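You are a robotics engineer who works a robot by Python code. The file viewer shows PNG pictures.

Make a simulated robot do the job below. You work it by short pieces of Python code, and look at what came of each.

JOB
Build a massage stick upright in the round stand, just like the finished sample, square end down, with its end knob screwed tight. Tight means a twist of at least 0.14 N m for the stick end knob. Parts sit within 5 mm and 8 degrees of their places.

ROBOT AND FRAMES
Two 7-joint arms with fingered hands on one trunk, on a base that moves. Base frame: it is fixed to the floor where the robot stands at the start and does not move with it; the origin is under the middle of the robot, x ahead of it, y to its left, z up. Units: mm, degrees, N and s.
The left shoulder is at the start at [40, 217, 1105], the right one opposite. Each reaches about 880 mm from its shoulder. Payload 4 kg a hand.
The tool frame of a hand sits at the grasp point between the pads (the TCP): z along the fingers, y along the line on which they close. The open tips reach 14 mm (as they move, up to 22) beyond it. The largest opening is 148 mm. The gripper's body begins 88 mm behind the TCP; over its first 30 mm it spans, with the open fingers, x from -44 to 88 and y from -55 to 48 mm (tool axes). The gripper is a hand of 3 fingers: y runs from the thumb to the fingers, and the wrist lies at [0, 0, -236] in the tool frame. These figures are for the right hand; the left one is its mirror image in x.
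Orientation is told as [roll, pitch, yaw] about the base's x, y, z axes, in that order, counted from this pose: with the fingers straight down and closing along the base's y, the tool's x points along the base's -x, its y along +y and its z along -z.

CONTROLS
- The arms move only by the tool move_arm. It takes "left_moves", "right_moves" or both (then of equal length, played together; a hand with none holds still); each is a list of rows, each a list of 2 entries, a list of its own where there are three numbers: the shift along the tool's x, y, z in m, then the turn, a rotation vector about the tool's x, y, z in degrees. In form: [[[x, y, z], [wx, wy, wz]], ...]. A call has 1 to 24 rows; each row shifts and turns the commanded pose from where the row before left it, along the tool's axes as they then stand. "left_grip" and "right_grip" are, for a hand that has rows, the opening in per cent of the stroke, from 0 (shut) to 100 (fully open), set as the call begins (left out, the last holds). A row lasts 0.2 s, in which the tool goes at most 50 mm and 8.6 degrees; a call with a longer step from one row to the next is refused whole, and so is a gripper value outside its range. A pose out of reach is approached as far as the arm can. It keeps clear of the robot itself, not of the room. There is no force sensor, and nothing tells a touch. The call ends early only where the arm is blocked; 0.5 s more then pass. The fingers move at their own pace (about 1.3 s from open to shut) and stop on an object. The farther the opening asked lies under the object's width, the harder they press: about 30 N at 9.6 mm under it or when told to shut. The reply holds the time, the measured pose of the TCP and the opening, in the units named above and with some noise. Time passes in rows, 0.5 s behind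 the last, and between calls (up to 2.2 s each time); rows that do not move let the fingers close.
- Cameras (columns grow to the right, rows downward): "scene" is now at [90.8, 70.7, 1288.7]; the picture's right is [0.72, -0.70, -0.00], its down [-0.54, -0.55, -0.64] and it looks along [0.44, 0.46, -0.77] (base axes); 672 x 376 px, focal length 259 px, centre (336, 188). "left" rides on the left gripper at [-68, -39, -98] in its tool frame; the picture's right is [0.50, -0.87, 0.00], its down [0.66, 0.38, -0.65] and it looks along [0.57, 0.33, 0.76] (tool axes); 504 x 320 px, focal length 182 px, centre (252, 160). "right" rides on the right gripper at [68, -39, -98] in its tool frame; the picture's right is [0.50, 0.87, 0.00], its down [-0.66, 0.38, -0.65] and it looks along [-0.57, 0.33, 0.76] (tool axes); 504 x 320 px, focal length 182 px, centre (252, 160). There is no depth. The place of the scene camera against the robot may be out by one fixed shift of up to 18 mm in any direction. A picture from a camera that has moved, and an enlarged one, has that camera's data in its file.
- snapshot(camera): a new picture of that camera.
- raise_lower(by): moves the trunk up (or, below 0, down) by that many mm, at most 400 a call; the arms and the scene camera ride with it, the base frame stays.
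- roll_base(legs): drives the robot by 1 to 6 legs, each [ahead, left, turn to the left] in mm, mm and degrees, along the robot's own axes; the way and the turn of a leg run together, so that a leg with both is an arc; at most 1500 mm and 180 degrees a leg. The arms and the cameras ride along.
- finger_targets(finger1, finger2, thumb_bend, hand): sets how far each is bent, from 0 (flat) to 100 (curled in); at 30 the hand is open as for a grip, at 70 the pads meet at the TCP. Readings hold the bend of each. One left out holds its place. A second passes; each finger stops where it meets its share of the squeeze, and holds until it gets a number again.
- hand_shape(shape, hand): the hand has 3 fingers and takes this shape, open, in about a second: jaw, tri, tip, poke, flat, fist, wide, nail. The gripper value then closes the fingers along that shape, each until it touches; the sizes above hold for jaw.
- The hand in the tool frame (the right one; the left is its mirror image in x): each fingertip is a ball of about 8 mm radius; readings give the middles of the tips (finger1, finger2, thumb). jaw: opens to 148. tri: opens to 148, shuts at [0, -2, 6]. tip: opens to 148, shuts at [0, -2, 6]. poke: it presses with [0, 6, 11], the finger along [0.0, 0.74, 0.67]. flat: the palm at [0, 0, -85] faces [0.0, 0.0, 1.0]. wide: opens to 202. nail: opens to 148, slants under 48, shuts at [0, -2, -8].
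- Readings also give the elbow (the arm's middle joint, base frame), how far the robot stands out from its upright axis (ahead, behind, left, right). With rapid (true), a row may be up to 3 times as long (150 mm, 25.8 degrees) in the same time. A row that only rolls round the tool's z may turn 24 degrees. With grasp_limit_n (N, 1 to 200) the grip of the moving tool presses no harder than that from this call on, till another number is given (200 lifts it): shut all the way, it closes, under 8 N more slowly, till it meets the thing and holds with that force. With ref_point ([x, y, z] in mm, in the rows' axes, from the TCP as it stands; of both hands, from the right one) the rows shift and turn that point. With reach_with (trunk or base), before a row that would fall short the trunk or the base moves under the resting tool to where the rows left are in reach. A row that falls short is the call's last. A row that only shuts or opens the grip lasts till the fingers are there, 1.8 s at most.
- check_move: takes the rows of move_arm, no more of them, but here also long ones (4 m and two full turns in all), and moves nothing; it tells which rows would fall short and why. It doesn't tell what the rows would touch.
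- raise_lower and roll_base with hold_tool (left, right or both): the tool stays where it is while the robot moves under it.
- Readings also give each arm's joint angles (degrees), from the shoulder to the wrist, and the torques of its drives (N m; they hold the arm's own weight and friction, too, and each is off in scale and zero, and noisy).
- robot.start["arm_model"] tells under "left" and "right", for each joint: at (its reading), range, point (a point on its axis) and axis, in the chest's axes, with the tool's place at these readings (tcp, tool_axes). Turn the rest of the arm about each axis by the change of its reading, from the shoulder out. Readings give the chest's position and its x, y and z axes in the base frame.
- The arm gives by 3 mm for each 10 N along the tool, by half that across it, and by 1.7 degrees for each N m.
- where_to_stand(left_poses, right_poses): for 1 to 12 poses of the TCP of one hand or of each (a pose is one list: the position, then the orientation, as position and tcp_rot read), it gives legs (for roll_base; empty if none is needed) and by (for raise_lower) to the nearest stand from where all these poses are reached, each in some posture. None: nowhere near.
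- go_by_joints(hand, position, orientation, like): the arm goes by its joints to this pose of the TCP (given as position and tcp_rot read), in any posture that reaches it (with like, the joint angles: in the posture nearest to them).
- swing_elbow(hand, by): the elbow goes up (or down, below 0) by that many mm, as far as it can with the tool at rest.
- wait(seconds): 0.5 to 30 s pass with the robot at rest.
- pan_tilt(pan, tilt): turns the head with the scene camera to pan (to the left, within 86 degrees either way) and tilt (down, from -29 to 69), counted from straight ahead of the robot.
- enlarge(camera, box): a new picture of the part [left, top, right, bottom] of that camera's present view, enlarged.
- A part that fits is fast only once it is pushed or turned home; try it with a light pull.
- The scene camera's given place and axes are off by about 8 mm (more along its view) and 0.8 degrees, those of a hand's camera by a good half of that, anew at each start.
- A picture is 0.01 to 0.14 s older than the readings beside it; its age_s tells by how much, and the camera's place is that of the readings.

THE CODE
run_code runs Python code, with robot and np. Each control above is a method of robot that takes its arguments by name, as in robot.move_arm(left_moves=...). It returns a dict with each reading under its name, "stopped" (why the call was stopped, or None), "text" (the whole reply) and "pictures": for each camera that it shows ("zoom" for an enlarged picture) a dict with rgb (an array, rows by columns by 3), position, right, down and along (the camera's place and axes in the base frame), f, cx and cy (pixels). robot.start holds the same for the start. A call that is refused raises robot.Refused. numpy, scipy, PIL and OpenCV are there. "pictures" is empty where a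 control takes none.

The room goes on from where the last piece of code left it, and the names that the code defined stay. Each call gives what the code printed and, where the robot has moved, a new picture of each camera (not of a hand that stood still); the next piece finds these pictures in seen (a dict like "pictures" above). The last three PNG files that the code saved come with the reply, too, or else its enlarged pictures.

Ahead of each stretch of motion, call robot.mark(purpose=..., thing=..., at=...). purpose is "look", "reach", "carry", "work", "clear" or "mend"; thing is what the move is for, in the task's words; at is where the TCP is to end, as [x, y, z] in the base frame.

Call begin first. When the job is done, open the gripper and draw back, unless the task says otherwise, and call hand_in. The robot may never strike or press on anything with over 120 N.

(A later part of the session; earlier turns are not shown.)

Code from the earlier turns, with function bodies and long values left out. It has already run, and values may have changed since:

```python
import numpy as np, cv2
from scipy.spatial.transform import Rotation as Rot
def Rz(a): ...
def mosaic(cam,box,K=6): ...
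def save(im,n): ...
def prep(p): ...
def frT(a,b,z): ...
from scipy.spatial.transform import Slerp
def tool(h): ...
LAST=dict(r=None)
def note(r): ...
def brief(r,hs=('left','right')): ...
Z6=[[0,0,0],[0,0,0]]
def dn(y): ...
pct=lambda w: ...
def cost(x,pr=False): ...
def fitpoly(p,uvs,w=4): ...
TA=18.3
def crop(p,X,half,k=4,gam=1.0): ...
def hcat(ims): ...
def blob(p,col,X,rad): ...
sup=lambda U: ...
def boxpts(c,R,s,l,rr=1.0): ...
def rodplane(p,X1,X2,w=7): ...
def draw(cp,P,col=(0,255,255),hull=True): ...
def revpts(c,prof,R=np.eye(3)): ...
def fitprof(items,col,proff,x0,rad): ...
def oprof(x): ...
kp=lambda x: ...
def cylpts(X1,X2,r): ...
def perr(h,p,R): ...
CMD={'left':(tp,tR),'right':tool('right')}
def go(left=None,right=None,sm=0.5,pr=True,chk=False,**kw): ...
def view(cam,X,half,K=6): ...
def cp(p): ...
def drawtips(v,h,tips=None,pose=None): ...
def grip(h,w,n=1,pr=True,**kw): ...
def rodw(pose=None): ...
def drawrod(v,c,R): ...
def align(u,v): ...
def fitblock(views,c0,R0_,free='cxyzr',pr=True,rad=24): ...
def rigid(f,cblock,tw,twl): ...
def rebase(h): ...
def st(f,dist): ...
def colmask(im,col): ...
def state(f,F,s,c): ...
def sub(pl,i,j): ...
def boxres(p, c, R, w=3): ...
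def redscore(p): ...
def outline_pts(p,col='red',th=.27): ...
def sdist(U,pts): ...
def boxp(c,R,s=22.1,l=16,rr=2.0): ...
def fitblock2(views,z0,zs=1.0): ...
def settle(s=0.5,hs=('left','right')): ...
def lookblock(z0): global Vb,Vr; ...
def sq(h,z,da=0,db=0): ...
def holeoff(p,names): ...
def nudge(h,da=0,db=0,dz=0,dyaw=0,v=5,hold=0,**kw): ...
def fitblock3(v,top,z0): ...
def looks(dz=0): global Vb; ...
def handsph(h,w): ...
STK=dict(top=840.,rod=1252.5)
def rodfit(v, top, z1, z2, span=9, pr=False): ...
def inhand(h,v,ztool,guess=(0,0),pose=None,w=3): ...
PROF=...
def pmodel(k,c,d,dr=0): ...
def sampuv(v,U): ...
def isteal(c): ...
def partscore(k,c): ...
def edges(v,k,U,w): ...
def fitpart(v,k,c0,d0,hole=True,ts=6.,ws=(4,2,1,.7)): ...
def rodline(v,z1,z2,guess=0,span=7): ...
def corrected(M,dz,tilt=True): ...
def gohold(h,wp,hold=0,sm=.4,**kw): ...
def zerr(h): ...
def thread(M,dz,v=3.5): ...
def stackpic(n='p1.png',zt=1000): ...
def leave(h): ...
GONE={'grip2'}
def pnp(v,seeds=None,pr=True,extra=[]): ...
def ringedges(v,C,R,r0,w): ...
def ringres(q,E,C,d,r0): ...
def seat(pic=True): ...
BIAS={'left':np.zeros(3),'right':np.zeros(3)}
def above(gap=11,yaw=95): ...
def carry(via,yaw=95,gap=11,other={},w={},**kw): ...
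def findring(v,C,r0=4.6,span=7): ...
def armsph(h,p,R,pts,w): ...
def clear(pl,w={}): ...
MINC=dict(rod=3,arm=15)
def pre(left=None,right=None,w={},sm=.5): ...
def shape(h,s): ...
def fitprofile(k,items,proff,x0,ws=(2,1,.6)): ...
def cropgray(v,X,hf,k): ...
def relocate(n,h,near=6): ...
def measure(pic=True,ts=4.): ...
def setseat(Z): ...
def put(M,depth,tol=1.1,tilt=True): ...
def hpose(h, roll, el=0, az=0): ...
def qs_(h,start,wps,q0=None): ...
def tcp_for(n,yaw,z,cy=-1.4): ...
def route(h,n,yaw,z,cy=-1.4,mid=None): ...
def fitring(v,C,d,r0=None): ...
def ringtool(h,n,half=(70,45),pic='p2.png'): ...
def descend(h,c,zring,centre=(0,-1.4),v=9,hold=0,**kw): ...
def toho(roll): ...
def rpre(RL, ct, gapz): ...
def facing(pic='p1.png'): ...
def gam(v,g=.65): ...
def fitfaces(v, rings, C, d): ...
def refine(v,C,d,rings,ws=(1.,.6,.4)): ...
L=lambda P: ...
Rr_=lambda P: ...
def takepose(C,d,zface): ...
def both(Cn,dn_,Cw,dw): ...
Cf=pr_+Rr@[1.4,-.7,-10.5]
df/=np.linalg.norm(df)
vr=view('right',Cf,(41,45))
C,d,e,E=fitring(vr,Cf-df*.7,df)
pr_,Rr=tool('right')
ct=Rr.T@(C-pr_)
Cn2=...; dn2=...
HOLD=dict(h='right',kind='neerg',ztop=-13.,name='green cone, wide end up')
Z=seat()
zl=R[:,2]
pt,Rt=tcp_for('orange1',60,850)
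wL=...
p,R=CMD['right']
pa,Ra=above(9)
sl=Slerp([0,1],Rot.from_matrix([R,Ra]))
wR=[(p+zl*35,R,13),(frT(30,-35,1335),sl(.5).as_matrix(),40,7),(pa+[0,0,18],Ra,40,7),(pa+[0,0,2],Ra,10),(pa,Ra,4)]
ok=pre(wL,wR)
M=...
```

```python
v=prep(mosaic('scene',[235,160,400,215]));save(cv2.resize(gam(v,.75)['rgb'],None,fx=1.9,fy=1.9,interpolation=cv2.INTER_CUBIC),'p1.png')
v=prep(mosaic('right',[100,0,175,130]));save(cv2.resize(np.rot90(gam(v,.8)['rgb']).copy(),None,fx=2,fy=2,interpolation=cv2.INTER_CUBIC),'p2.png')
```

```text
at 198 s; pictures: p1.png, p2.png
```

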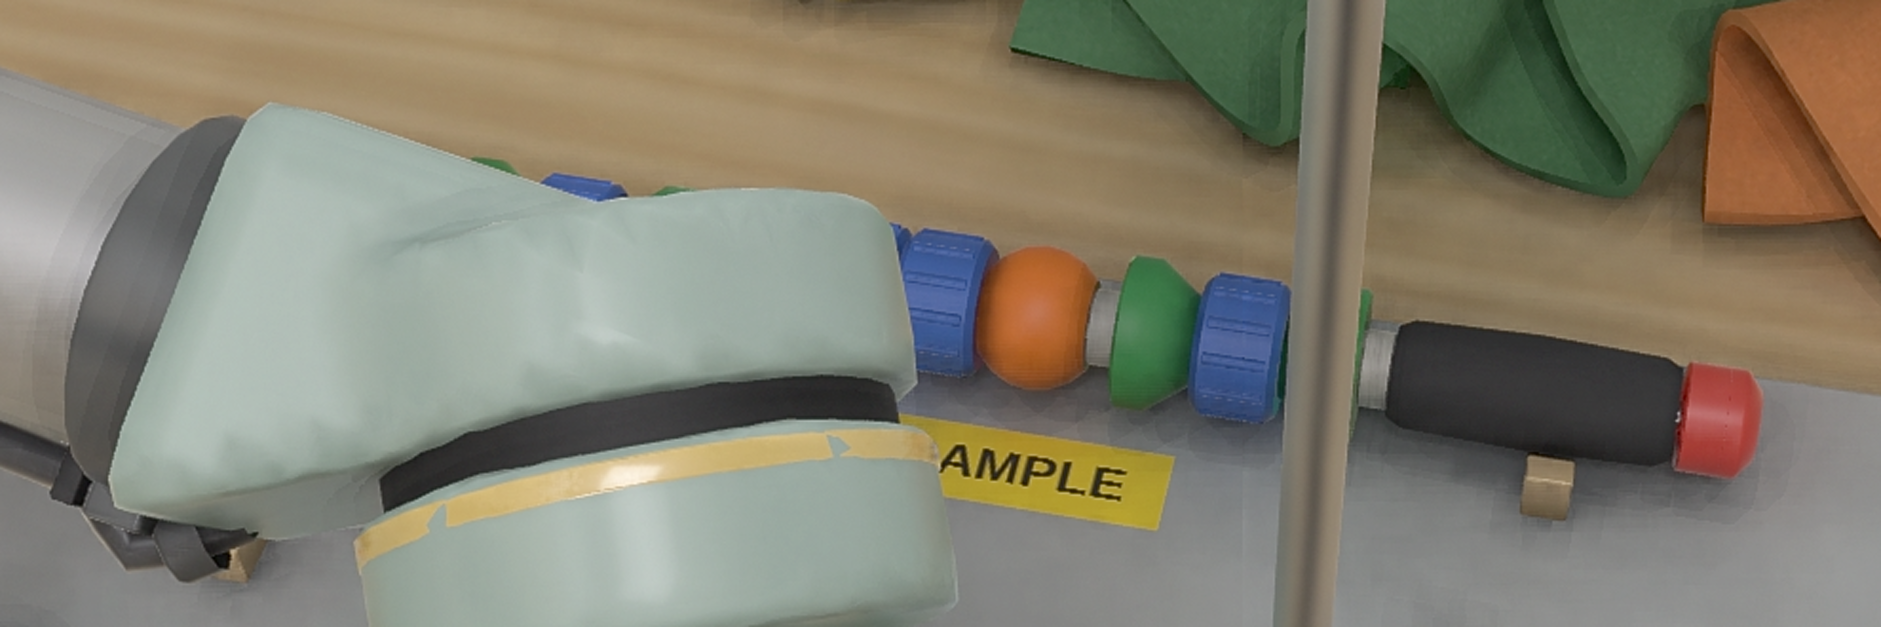

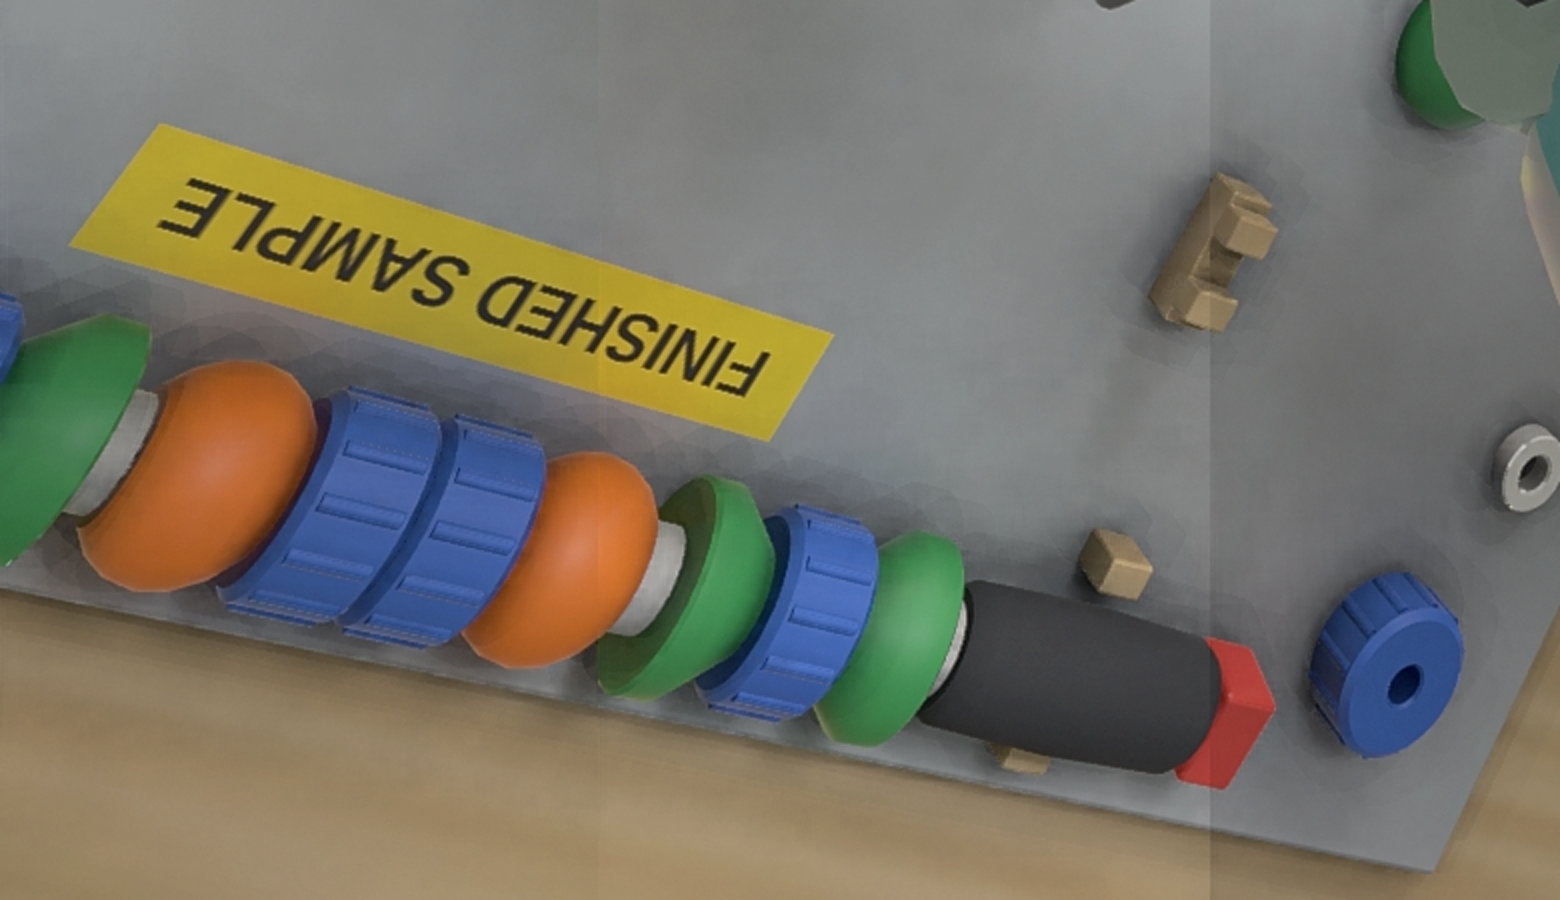

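```python
M=put(M,36,tol=2.0,tilt=False)
```

```text
t 199.6 None w 35.3 err ([0.51, 0.66, -1.67], [0.17, 0.24, -0.04]) tq [16.72, 5.32, 5.23, -4.53, -0.05, -0.1, 0.04]
load dz 0.7 [[20.4, 11.7, -8.3], [-21.9, 11.5, -9.0], [0.0, -25.8, -8.8]]
at 200 s; pictures: scene, right, p2.png
```

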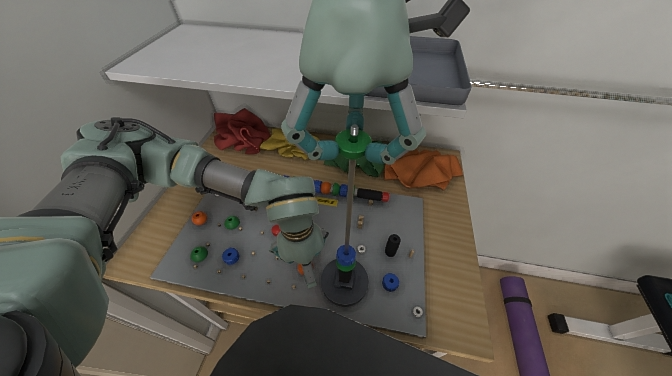

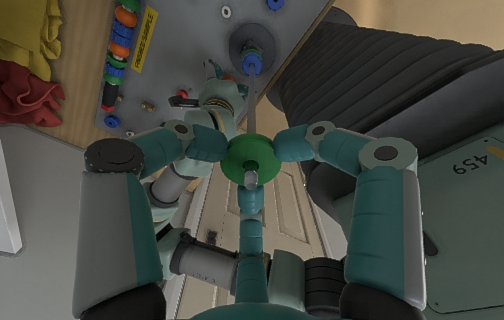

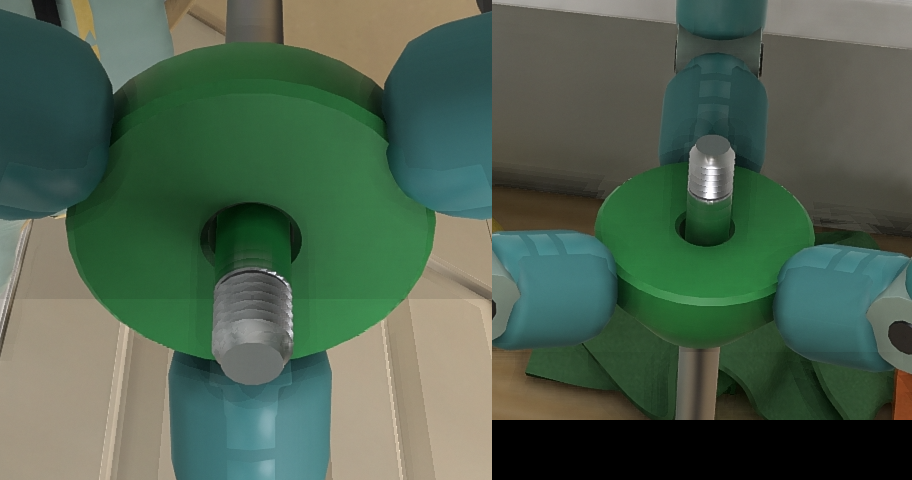

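```python
cL=ringtool('left','orange1',pic=None)
p,R=CMD['left'];q=p+R@[cL[0]+.4,cL[1]+1.4,cL[2]+22.3];wL=[(q+[0,0,8],R,8),(q,R,4)]
wR=route('right','spacer2',85,826,mid=np.array([100,-70.]))
wR=wR[:-2]+[(frT(100,-50,1000),wR[-1][1]),(wR[-1][0]+[0,0,70],wR[-1][1]),wR[-1]]
if pre(wL,wR,w={'right':28}):
    robot.mark(purpose='clear',thing='green cone',at=wR[0][0].tolist())
    grip('right',47,2,pr=False);STK['top']=983
    stackpic('p1.png')
    robot.mark(purpose='reach',thing='spacer (right hand), orange ball (left hand)',at=(wR[-1][0]-[0,0,17]).tolist())
    r=go(left=wL,right=wR,right_grip=pct(28))
    cL=ringtool('left','orange1',pic='p2.png');cR=ringtool('right','spacer2',pic='p3.png')
```

```text
orange1 ring in tool [-0.7 -0.2 12.6] T [ 10.6  95.  838.3] res 0.024 tilt [-0.3 -0.1]
left 8 rows; clearance {'rod': (25, 2, 12), 'shelf': (150, 0, 21), 'wall': (140, 0, 21)} limit j4 14 end q [  65.   48.  -98.  127. -149.   95.   36.]
right 18 rows; clearance {'rod': (6, 0, 8), 'shelf': (59, 8, 10), 'wall': (521, 0, 6)} limit j2 16 end q [  87.   -7. -120.   80. -108.   71.   62.]
arm to arm 13 at row 17
NOT RUN: every row is in reach
at 200 s; pictures: scene, 1345_zoom.png, 1346_zoom.png, 1347_zoom.png
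```

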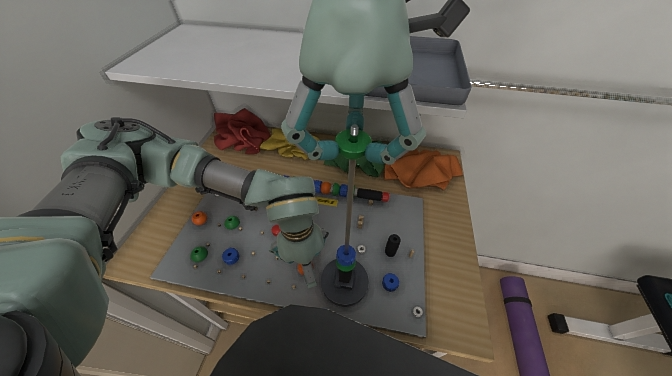

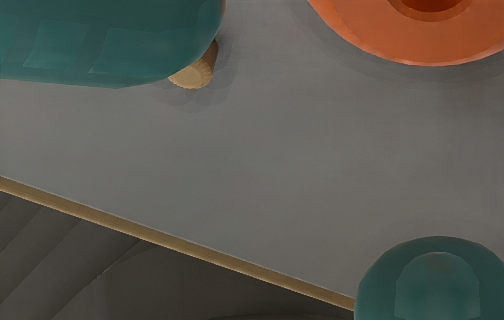

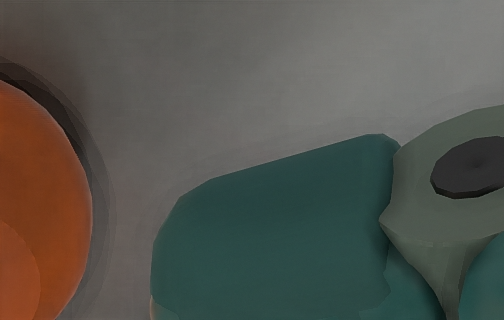

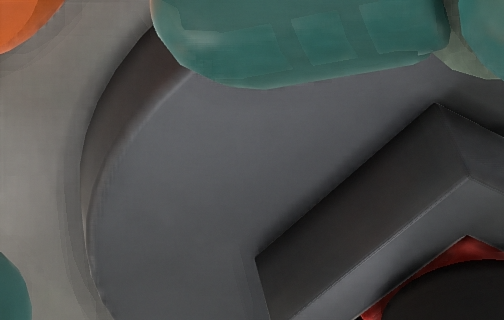

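```python
p,R=CMD['left'];cen=p+R@[cL[0],cL[1],cL[2]+22.3];R2=dn(68);q=cen-R2@[-.4,-1.4,0];wL=[(q+[0,0,8],R2,8),(q,R2,4)]
if pre(wL,wR,w={'right':28}):
    robot.mark(purpose='clear',thing='green cone',at=wR[0][0].tolist())
    grip('right',47,2,pr=False);STK['top']=983
    stackpic('p1.png')
    robot.mark(purpose='reach',thing='spacer (right hand), orange ball (left hand)',at=(wR[-1][0]-[0,0,17]).tolist())
    r=go(left=wL,right=wR,right_grip=pct(28))
    cL=ringtool('left','orange1',pic='p2.png');cR=ringtool('right','spacer2',pic='p3.png')
```

```text
left 8 rows; clearance {'rod': (25, 3, 12), 'shelf': (150, 0, 21), 'wall': (140, 0, 21)} limit j4 14 end q [  63.   48.  -97.  127. -150.   96.   42.]
right 18 rows; clearance {'rod': (6, 0, 8), 'shelf': (59, 8, 10), 'wall': (521, 0, 6)} limit j2 16 end q [  87.   -7. -120.   80. -108.   71.   62.]
arm to arm 21 at row 17
t 204.9 stopped None chest z 1234.7
  left T [  8.3  96.  814.4] rot [0.3, 0.3, 86.2] w 47.8 q [  63.   48.  -96.  128. -150.   97.   43.] elbowT [   1.5  370.8 1114.2]
     tips [[-26.9, 15.1, -7.5], [27.7, 17.1, -7.8], [0.0, -30.7, -8.2]] tq [11.71, 3.23, 5.37, 2.78, -0.05, -0.02, -0.02]
  right T [ 85.8 -27.4 823.6] rot [0.1, 0.1, 103.6] w 27.8 q [  86.   -7. -120.   81. -109.   72.   63.] elbowT [  -0.8 -257.8 1198. ]
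     tips [[17.3, 10.2, -7.2], [-19.4, 11.3, -8.1], [0.6, -22.0, -8.3]] tq [21.73, -2.19, 5.46, -0.08, -0.08, 0.01, 0.06]
   left err ([0.23, -1.17, 0.6], [-0.25, 0.25, -0.06])
   right err ([0.62, 1.57, -1.54], [-0.06, 0.23, 0.23])
orange1 ring in tool [ -0.3  -1.8 -22.9] T [ 11.1  95.3 838.6] res 0.024 tilt [ 0.1 -0.1]
spacer2 ring in tool [-0.2 -2.2  4.4] T [ 88.9 -26.2 820.1] res 0.019 tilt [0.  0.3]
at 205 s; pictures: scene, right, left, p1.png, p2.png, p3.png
```

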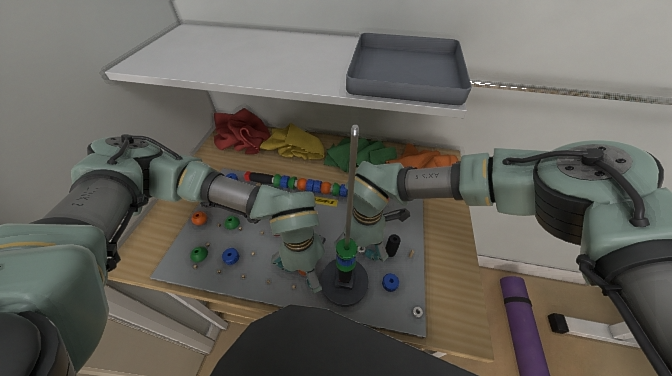

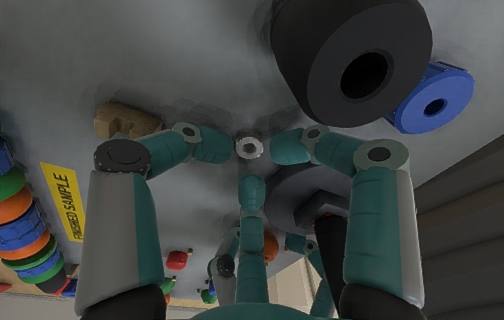

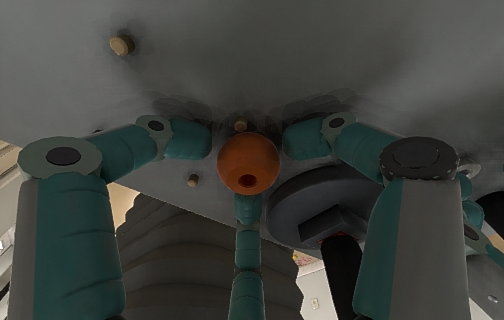

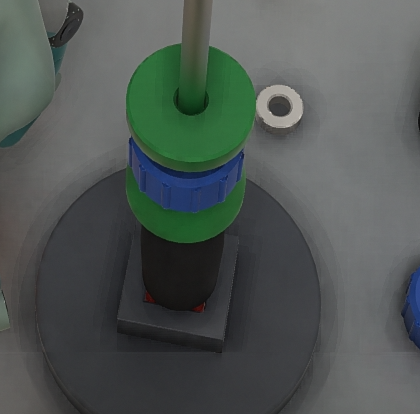

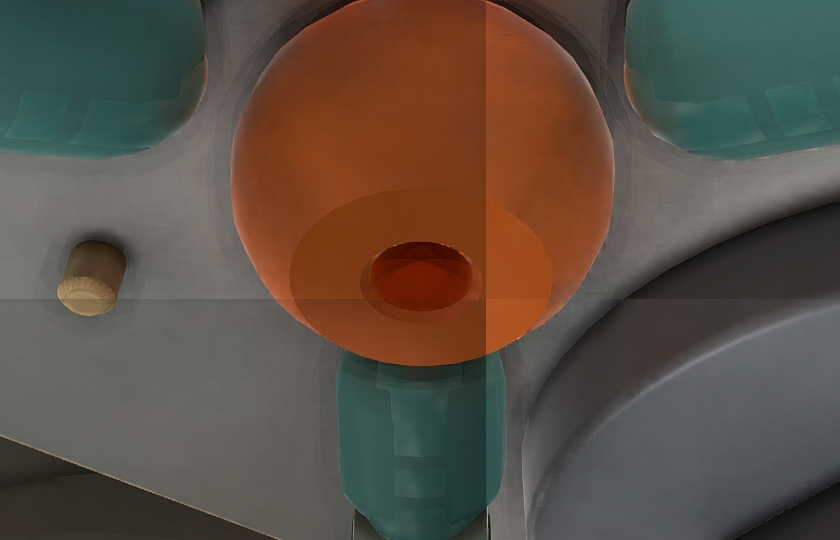

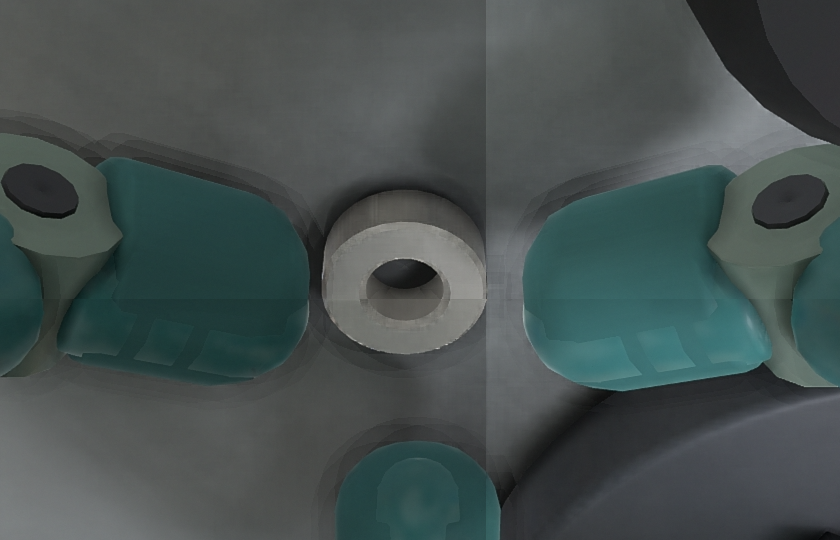

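```python
HOLD=dict(h='right',kind='spacer',ztop=-9.6,name='spacer')
r=descend('right',cR,-11.4,(-.4,-1.6),v=7);print(r['right_fingertips'])
cR=ringtool('right','spacer2',pic='p3.png')
```

```text
t 206.2 None w 27.8 err ([0.22, 1.16, -1.65], [-0.09, 0.16, 0.19]) tq [21.14, -2.73, 5.26, 0.0, 0.01, 0.0, 0.05]
[[17.3, 10.2, -7.2], [-19.4, 11.3, -8.1], [0.6, -22.0, -8.3]]
spacer2 ring in tool [  0.3  -1.9 -10.5] T [ 88.8 -27.4 819.1] res 0.019 tilt [-0.4  0.5]
at 206 s; pictures: scene, right, p3.png
```

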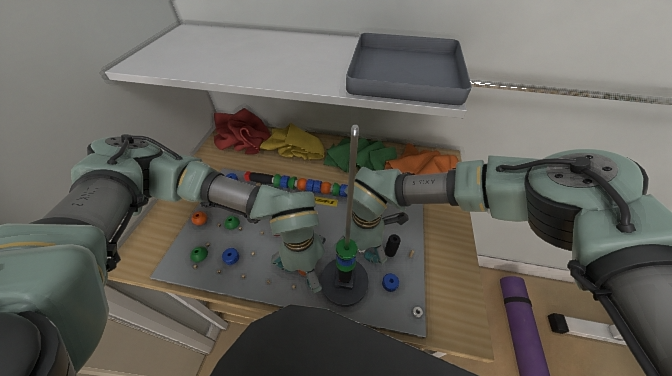

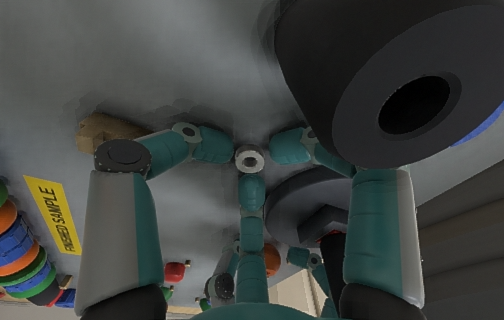

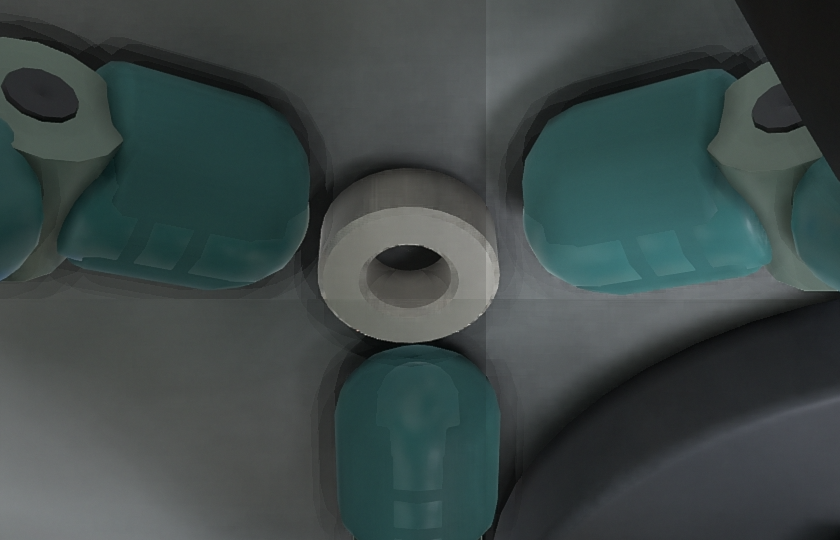

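```python
r=nudge('right',dz=-1.5);print(r['right_fingertips'])
r=note(robot.move_arm(left_moves=[Z6],right_moves=[Z6],left_grip=0,right_grip=0,grasp_limit_n=6.5));brief(r)
HOLD=HL=dict(h='left',kind='orange',ztop=-22.9,name='orange ball');Z=seat();setseat(Z);import shutil;shutil.copy('p1.png','p2.png')
HOLD=HR=dict(h='right',kind='spacer',ztop=-10.5,name='spacer');Z=seat();setseat(Z)
```

```text
t 207.0 None w 28.2 err ([0.19, 1.16, -0.58], [-0.06, 0.05, 0.2]) tq [19.55, -1.46, 4.63, 0.4, 0.11, 0.15, -0.02]
[[18.4, 11.4, -7.7], [-19.4, 11.3, -8.1], [0.6, -22.0, -8.3]]
t 208.3 stopped None chest z 1234.7
  left T [  8.4  96.2 814.2] rot [0.3, 0.3, 86.2] w 33.3 q [  63.   48.  -96.  128. -150.   97.   43.] elbowT [   1.5  370.8 1114.2]
     tips [[-19.9, 11.1, -9.2], [21.1, 11.3, -7.8], [-0.1, -25.1, -8.5]] tq [11.36, 3.01, 5.14, 2.99, -0.13, 0.07, 0.07]
  right T [ 86.4 -27.4 806.4] rot [0.1, 0.1, 103.6] w 18.2 q [  84.   -7. -120.   79. -110.   70.   62.] elbowT [  -0.2 -255.1 1184.4]
     tips [[13.2, 8.2, -9.3], [-13.4, 6.7, -9.8], [-0.2, -15.9, -8.7]] tq [21.06, -2.41, 4.69, 0.55, 0.0, 0.07, 0.06]
ring: top in tool [ -1.2  -2.  -21.8] tilt [ 1.9 -7.9] res 0.167
outline: bottom in tool [6.1 2.7 8.5] tilt [ 1.5 -0.9] n 103 res 0.09 dr 1.55
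ring: top in tool [ -0.1  -1.2 -12. ] tilt [ 0.7 -0.9] res 0.022
outline: bottom in tool [-2.2  0.4 -5. ] tilt [ 27.7 -22.3] n 152 res 0.19 dr -3.45
at 208 s; pictures: scene, right, left, p2.png, p1.png
```

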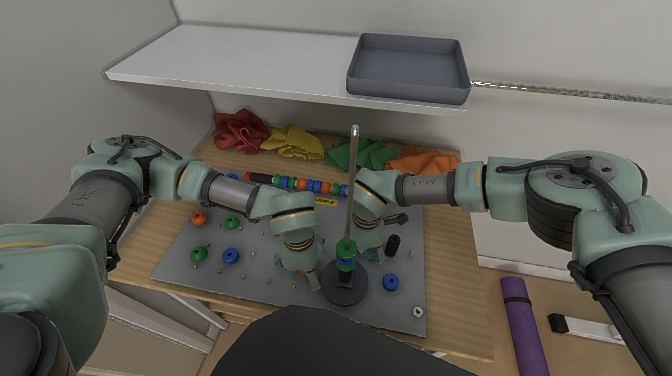

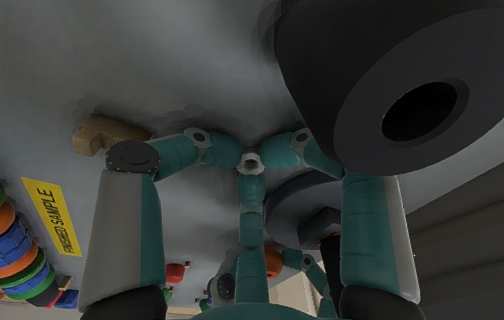

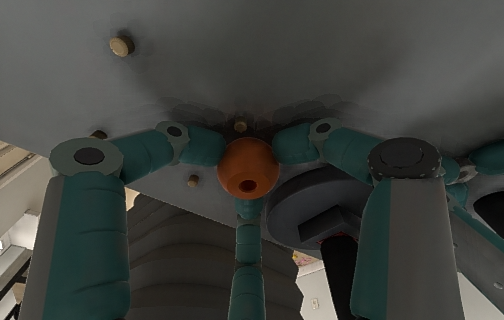

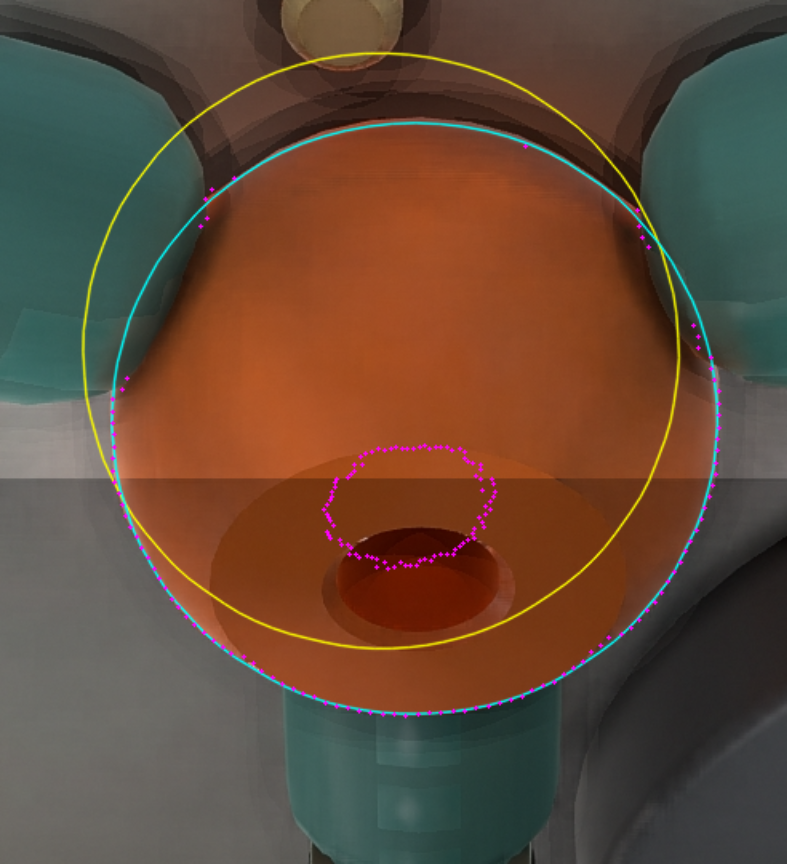

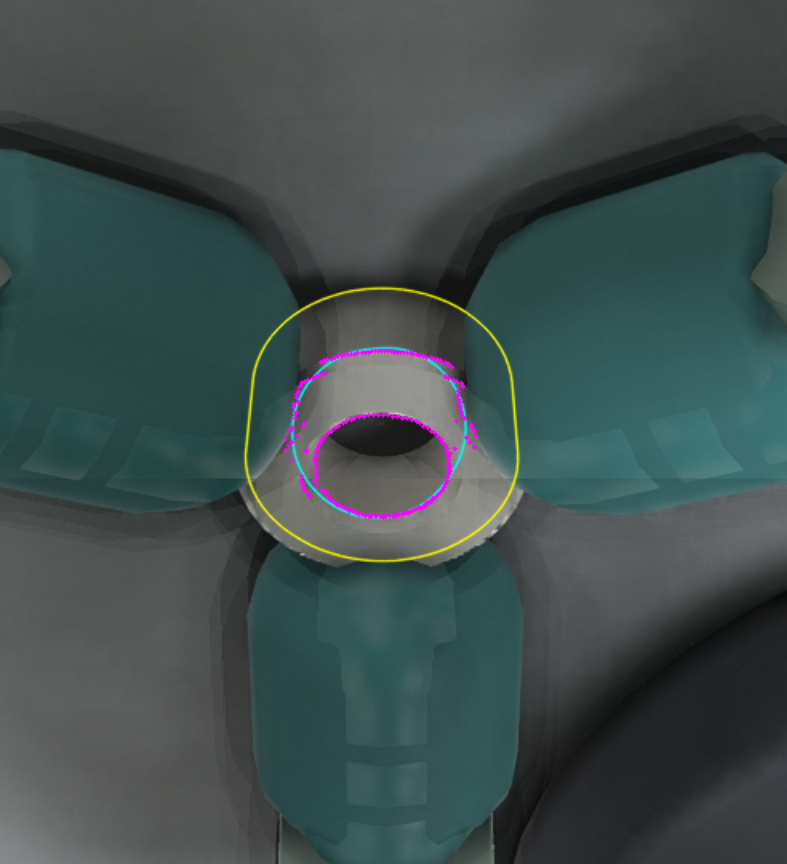

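```python
def seat(pic='p1.png'):
    h,k=HOLD['h'],HOLD['kind'];p,R=tool(h);Hk=PROF[k][-1][1];v=view(h,p+R@[0,0,HOLD['ztop']+Hk*.3],(41,45))
    C,d,e,E=fitring(v,findring(v,p+R@[0,-1,HOLD['ztop']],span=5),-R[:,2]);ct,dt=R.T@(C-p),R.T@d
    print(k,'ring: top in tool',ct,'tilt',np.round(np.degrees(dt[:2]),1),'res %.3f'%e)
    if pic:
        w=gam(v,.8);draw(w,pmodel(k,C-d*(Hk-.7),d)[0],(255,255,0))
        for e_ in E: cv2.circle(w['rgb'],tuple(int(x) for x in e_),1,(255,0,255),-1)
        save(w['rgb'],pic)
    return dict(ct=ct,dt=dt,v=v,e=e)
HOLD=HL;setseat(seat('p2.png'))
HOLD=HR;GONE.add('spacer2')
BIAS['right']=Rz(TA)@np.array([-.9,1.2,0])
p,R=CMD['right']
M=carry([(p+[0,0,24],R,8),(p+[0,0,80],R,35),(frT(102,-50,1000),R)],gap=10)
```

```text
orange ring: top in tool [  2.3  -0.5 -24. ] tilt [ 2.3 -0.6] res 0.023
right 19 rows; clearance {'rod': (9, 16, 4), 'shelf': (62, 9, 10), 'wall': (523, 18, 6)} limit j2 16 end q [134.  -3. -94.  87. -81. 106.  38.]
arm to arm 22 at row 1
t 212.8 None w 17.2 q [134.  -2. -93.  88. -81. 106.  38.] err ([1.11, 1.33, -1.59], [0.33, 0.26, 0.07])
  right: n 85 res 0.02 | rod -2.69 slope 0.001 conf 5.0 | off 0.83 tilt -0.42
  scene: n 90 res 0.12 | rod 0.40 slope 0.000 conf 5.7 | off 0.35 tilt -1.54
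offset T [-1.19, 0.23] tilt T [1.53, -1.39] gap 7.9 / 6.8 in tool [-0.1 -1.4 -4.1] soff [-4.2 -2.1 -1.1]
at 213 s; pictures: scene, right, p2.png, p1.png
```

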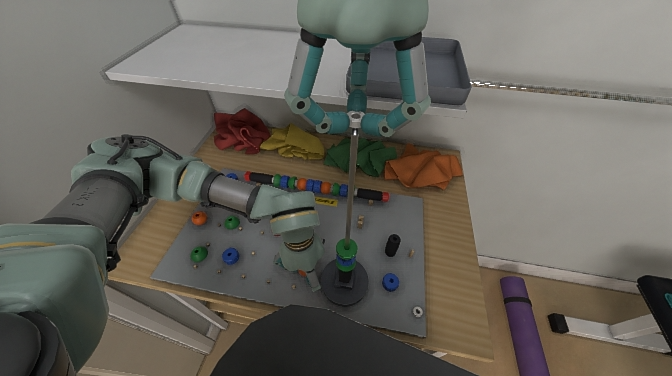

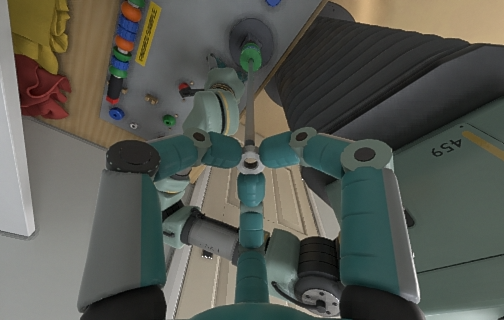

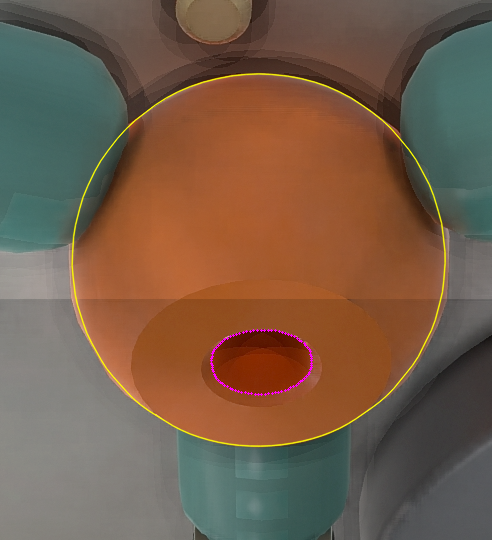

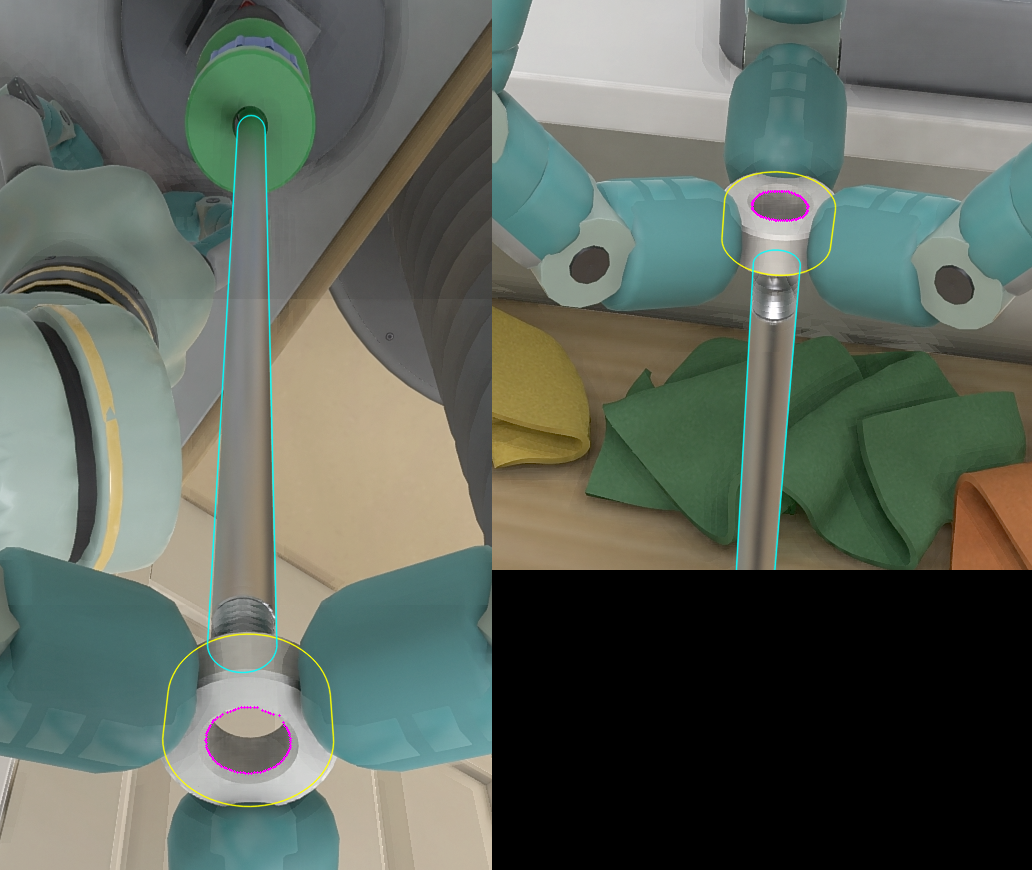

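```python
BIAS['right']=BIAS['right']-M['off']*.6
M=put(M,24,tol=2.0,tilt=False)
```

```text
t 215.0 None w 13.7 err ([-0.16, -0.17, -2.16], [0.34, 0.29, 0.04]) tq [16.71, 4.12, 5.32, -4.31, -0.02, 0.03, 0.0]
load dz -0.6 [[8.6, 4.6, -12.4], [-8.8, 5.1, -11.2], [0.6, -13.1, -10.0]]
at 215 s; pictures: scene, right, p2.png
```

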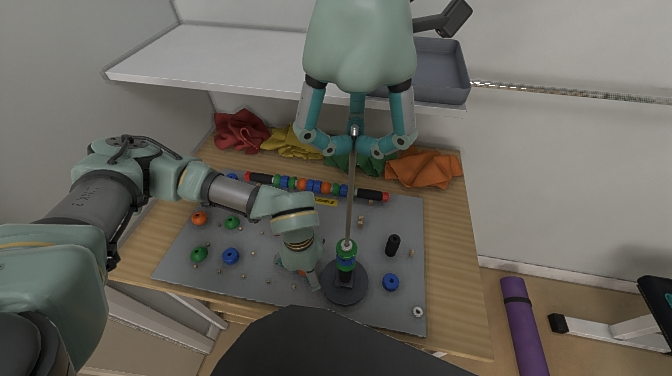

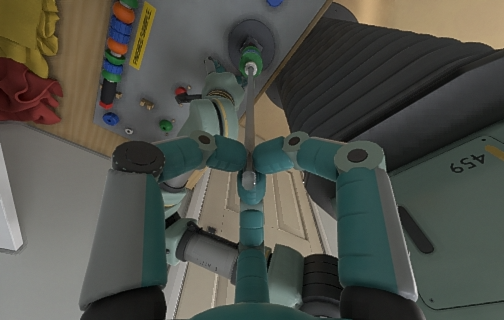

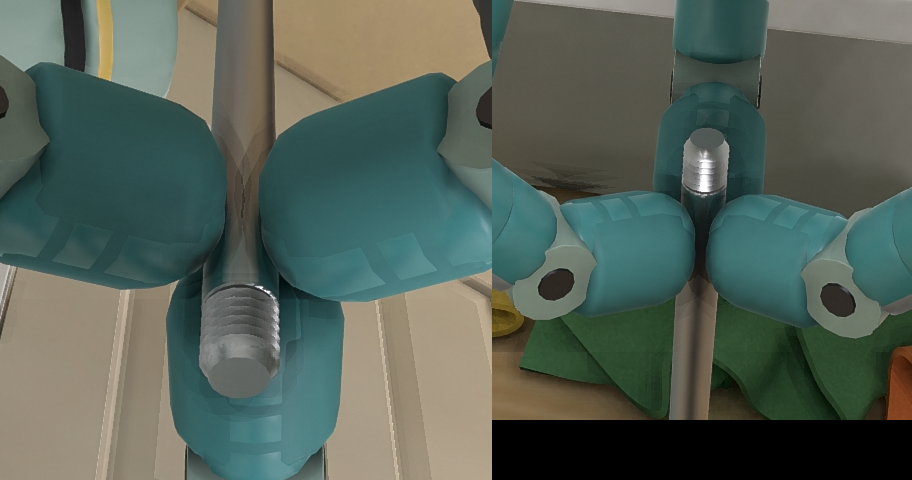

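```python
robot.mark(purpose='clear',thing='spacer',at=leave('right')[0][0].tolist())
grip('right',47,2,pr=False);STK['top']=991;print(LAST['r']['right_grip_width'])
v=stackpic('p2.png')
HOLD=HL;GONE.add('orange1');setseat(seat('p3.png'))
```

```text
47.6
orange ring: top in tool [  1.7  -0.6 -23.8] tilt [-0.3 -1.2] res 0.028
at 216 s; pictures: scene, right, p2.png, p3.png
```

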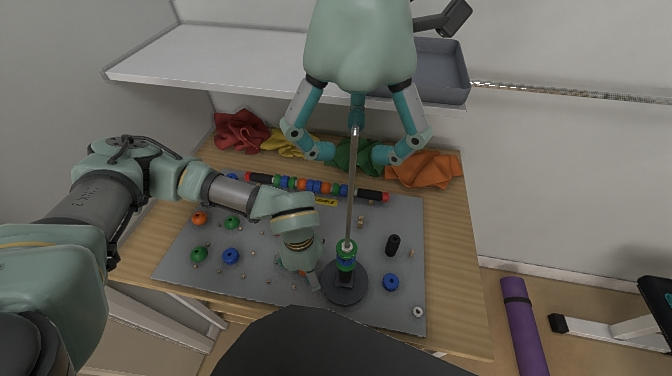

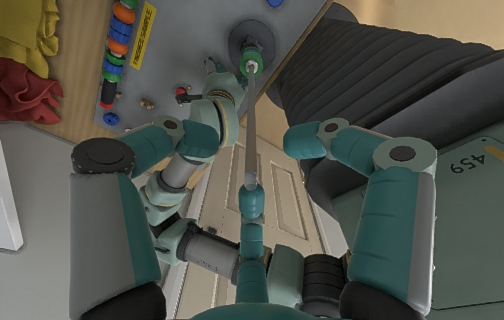

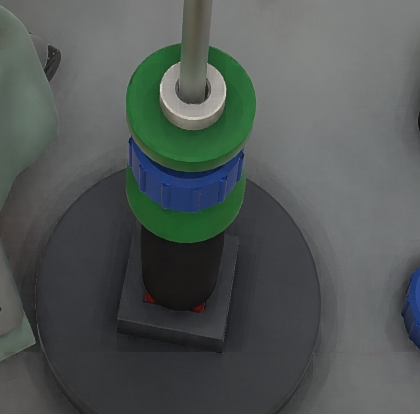

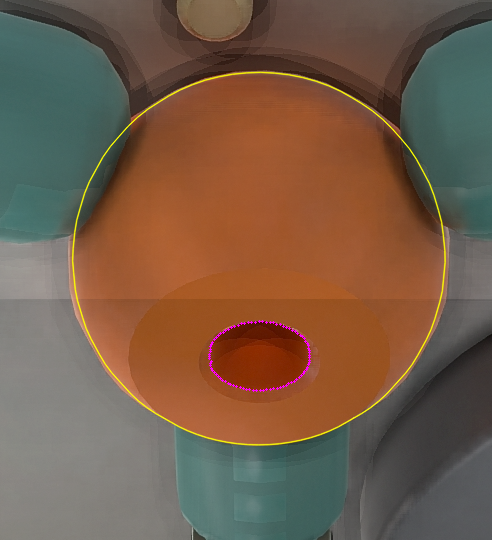

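```python
wR=route('right','blue1',128,845,mid=np.array([15,-130.]))
wR=wR[:-2]+[(frT(15,-120,1000),wR[-1][1]),(wR[-1][0]+[0,0,60],wR[-1][1]),wR[-1]]
p,R=CMD['left']
M=carry([(p+[0,0,24],R,8),(p+[0,0,60],R,25),(frT(25,120,960),R)],gap=9,other=dict(right=wR))
```

```text
left 20 rows; clearance {'rod': (16, 17, 0), 'shelf': (123, 8, 15), 'wall': (115, 8, 21)} limit j4 8 end q [ 117.   28.  -70.  112. -109.  140.   55.]
right 18 rows; clearance {'rod': (17, 1, 8), 'shelf': (118, 11, 15), 'wall': (520, 0, 6)} limit j2 20 end q [  90.    7. -121.  108. -120.   72.   34.]
arm to arm 114 at row 12
t 221.3 None w 32.8 q [ 118.   28.  -71.  112. -108.  140.   56.] err ([0.54, -1.14, -0.19], [-0.05, 0.09, 0.11])
  left: n 90 res 0.02 | rod -0.30 slope 0.000 conf 7.7 | off 0.36 tilt 1.01
  scene: n 90 res 0.09 | rod 0.40 slope 0.000 conf 4.6 | off 1.85 tilt -3.82
offset T [1.36, 2.01] tilt T [-0.77, -3.93] gap 9.3 / 8.6 in tool [ 0.3 -1.1  3. ] soff [-3.1 -0.3 -0.6]
at 221 s; pictures: scene, right, left, p1.png
```

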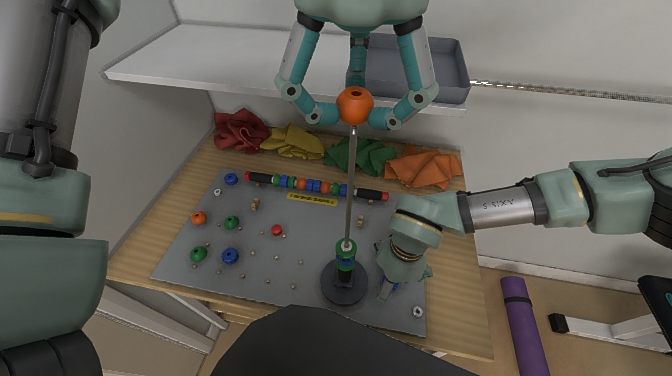

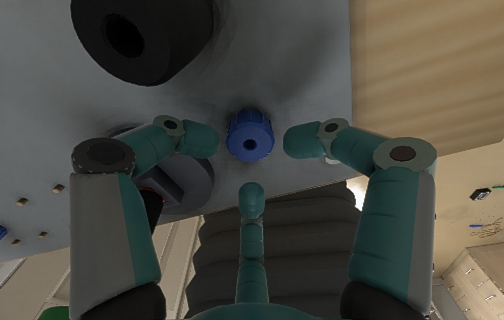

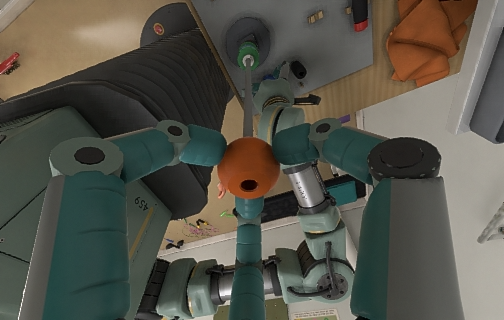

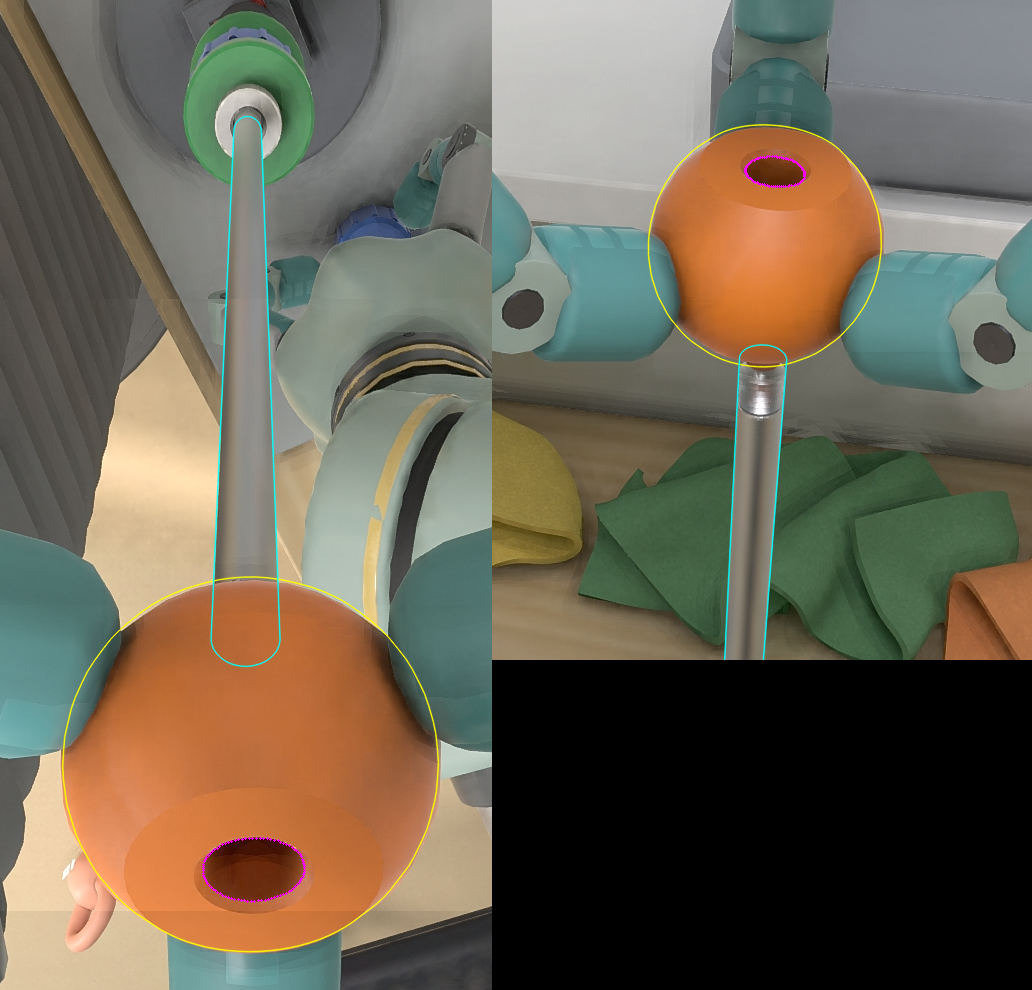

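```python
M=put(M,42,tol=1.8,tilt=True)
```

```text
t 222.7 None w 32.8 err ([-0.45, -1.45, -0.85], [-0.14, 0.24, -0.04]) tq [13.1, -0.6, 5.16, -2.48, 0.03, -0.14, -0.01]
  left: n 90 res 0.02 | rod -0.44 slope 0.002 conf 8.5 | off -0.67 tilt 0.03
  scene: n 90 res 0.12 | rod 0.40 slope 0.000 conf 4.8 | off -0.27 tilt 0.15
offset T [-0.89, -0.37] tilt T [0.11, 0.17] gap 4.8 / 5.3 in tool [ 0.4 -1.1  3.1] soff [-3.2 -0.3  0.5]
t 224.7 None w 32.8 err ([-0.67, -0.59, 0.32], [-0.28, 0.02, 0.14]) tq [13.35, -0.17, 5.36, -1.93, -0.1, -0.12, 0.01]
load dz 1.2 [[-21.2, 9.2, -8.6], [20.4, 11.1, -9.0], [-0.1, -25.1, -8.5]]
at 225 s; pictures: scene, left, p1.png, p2.png
```

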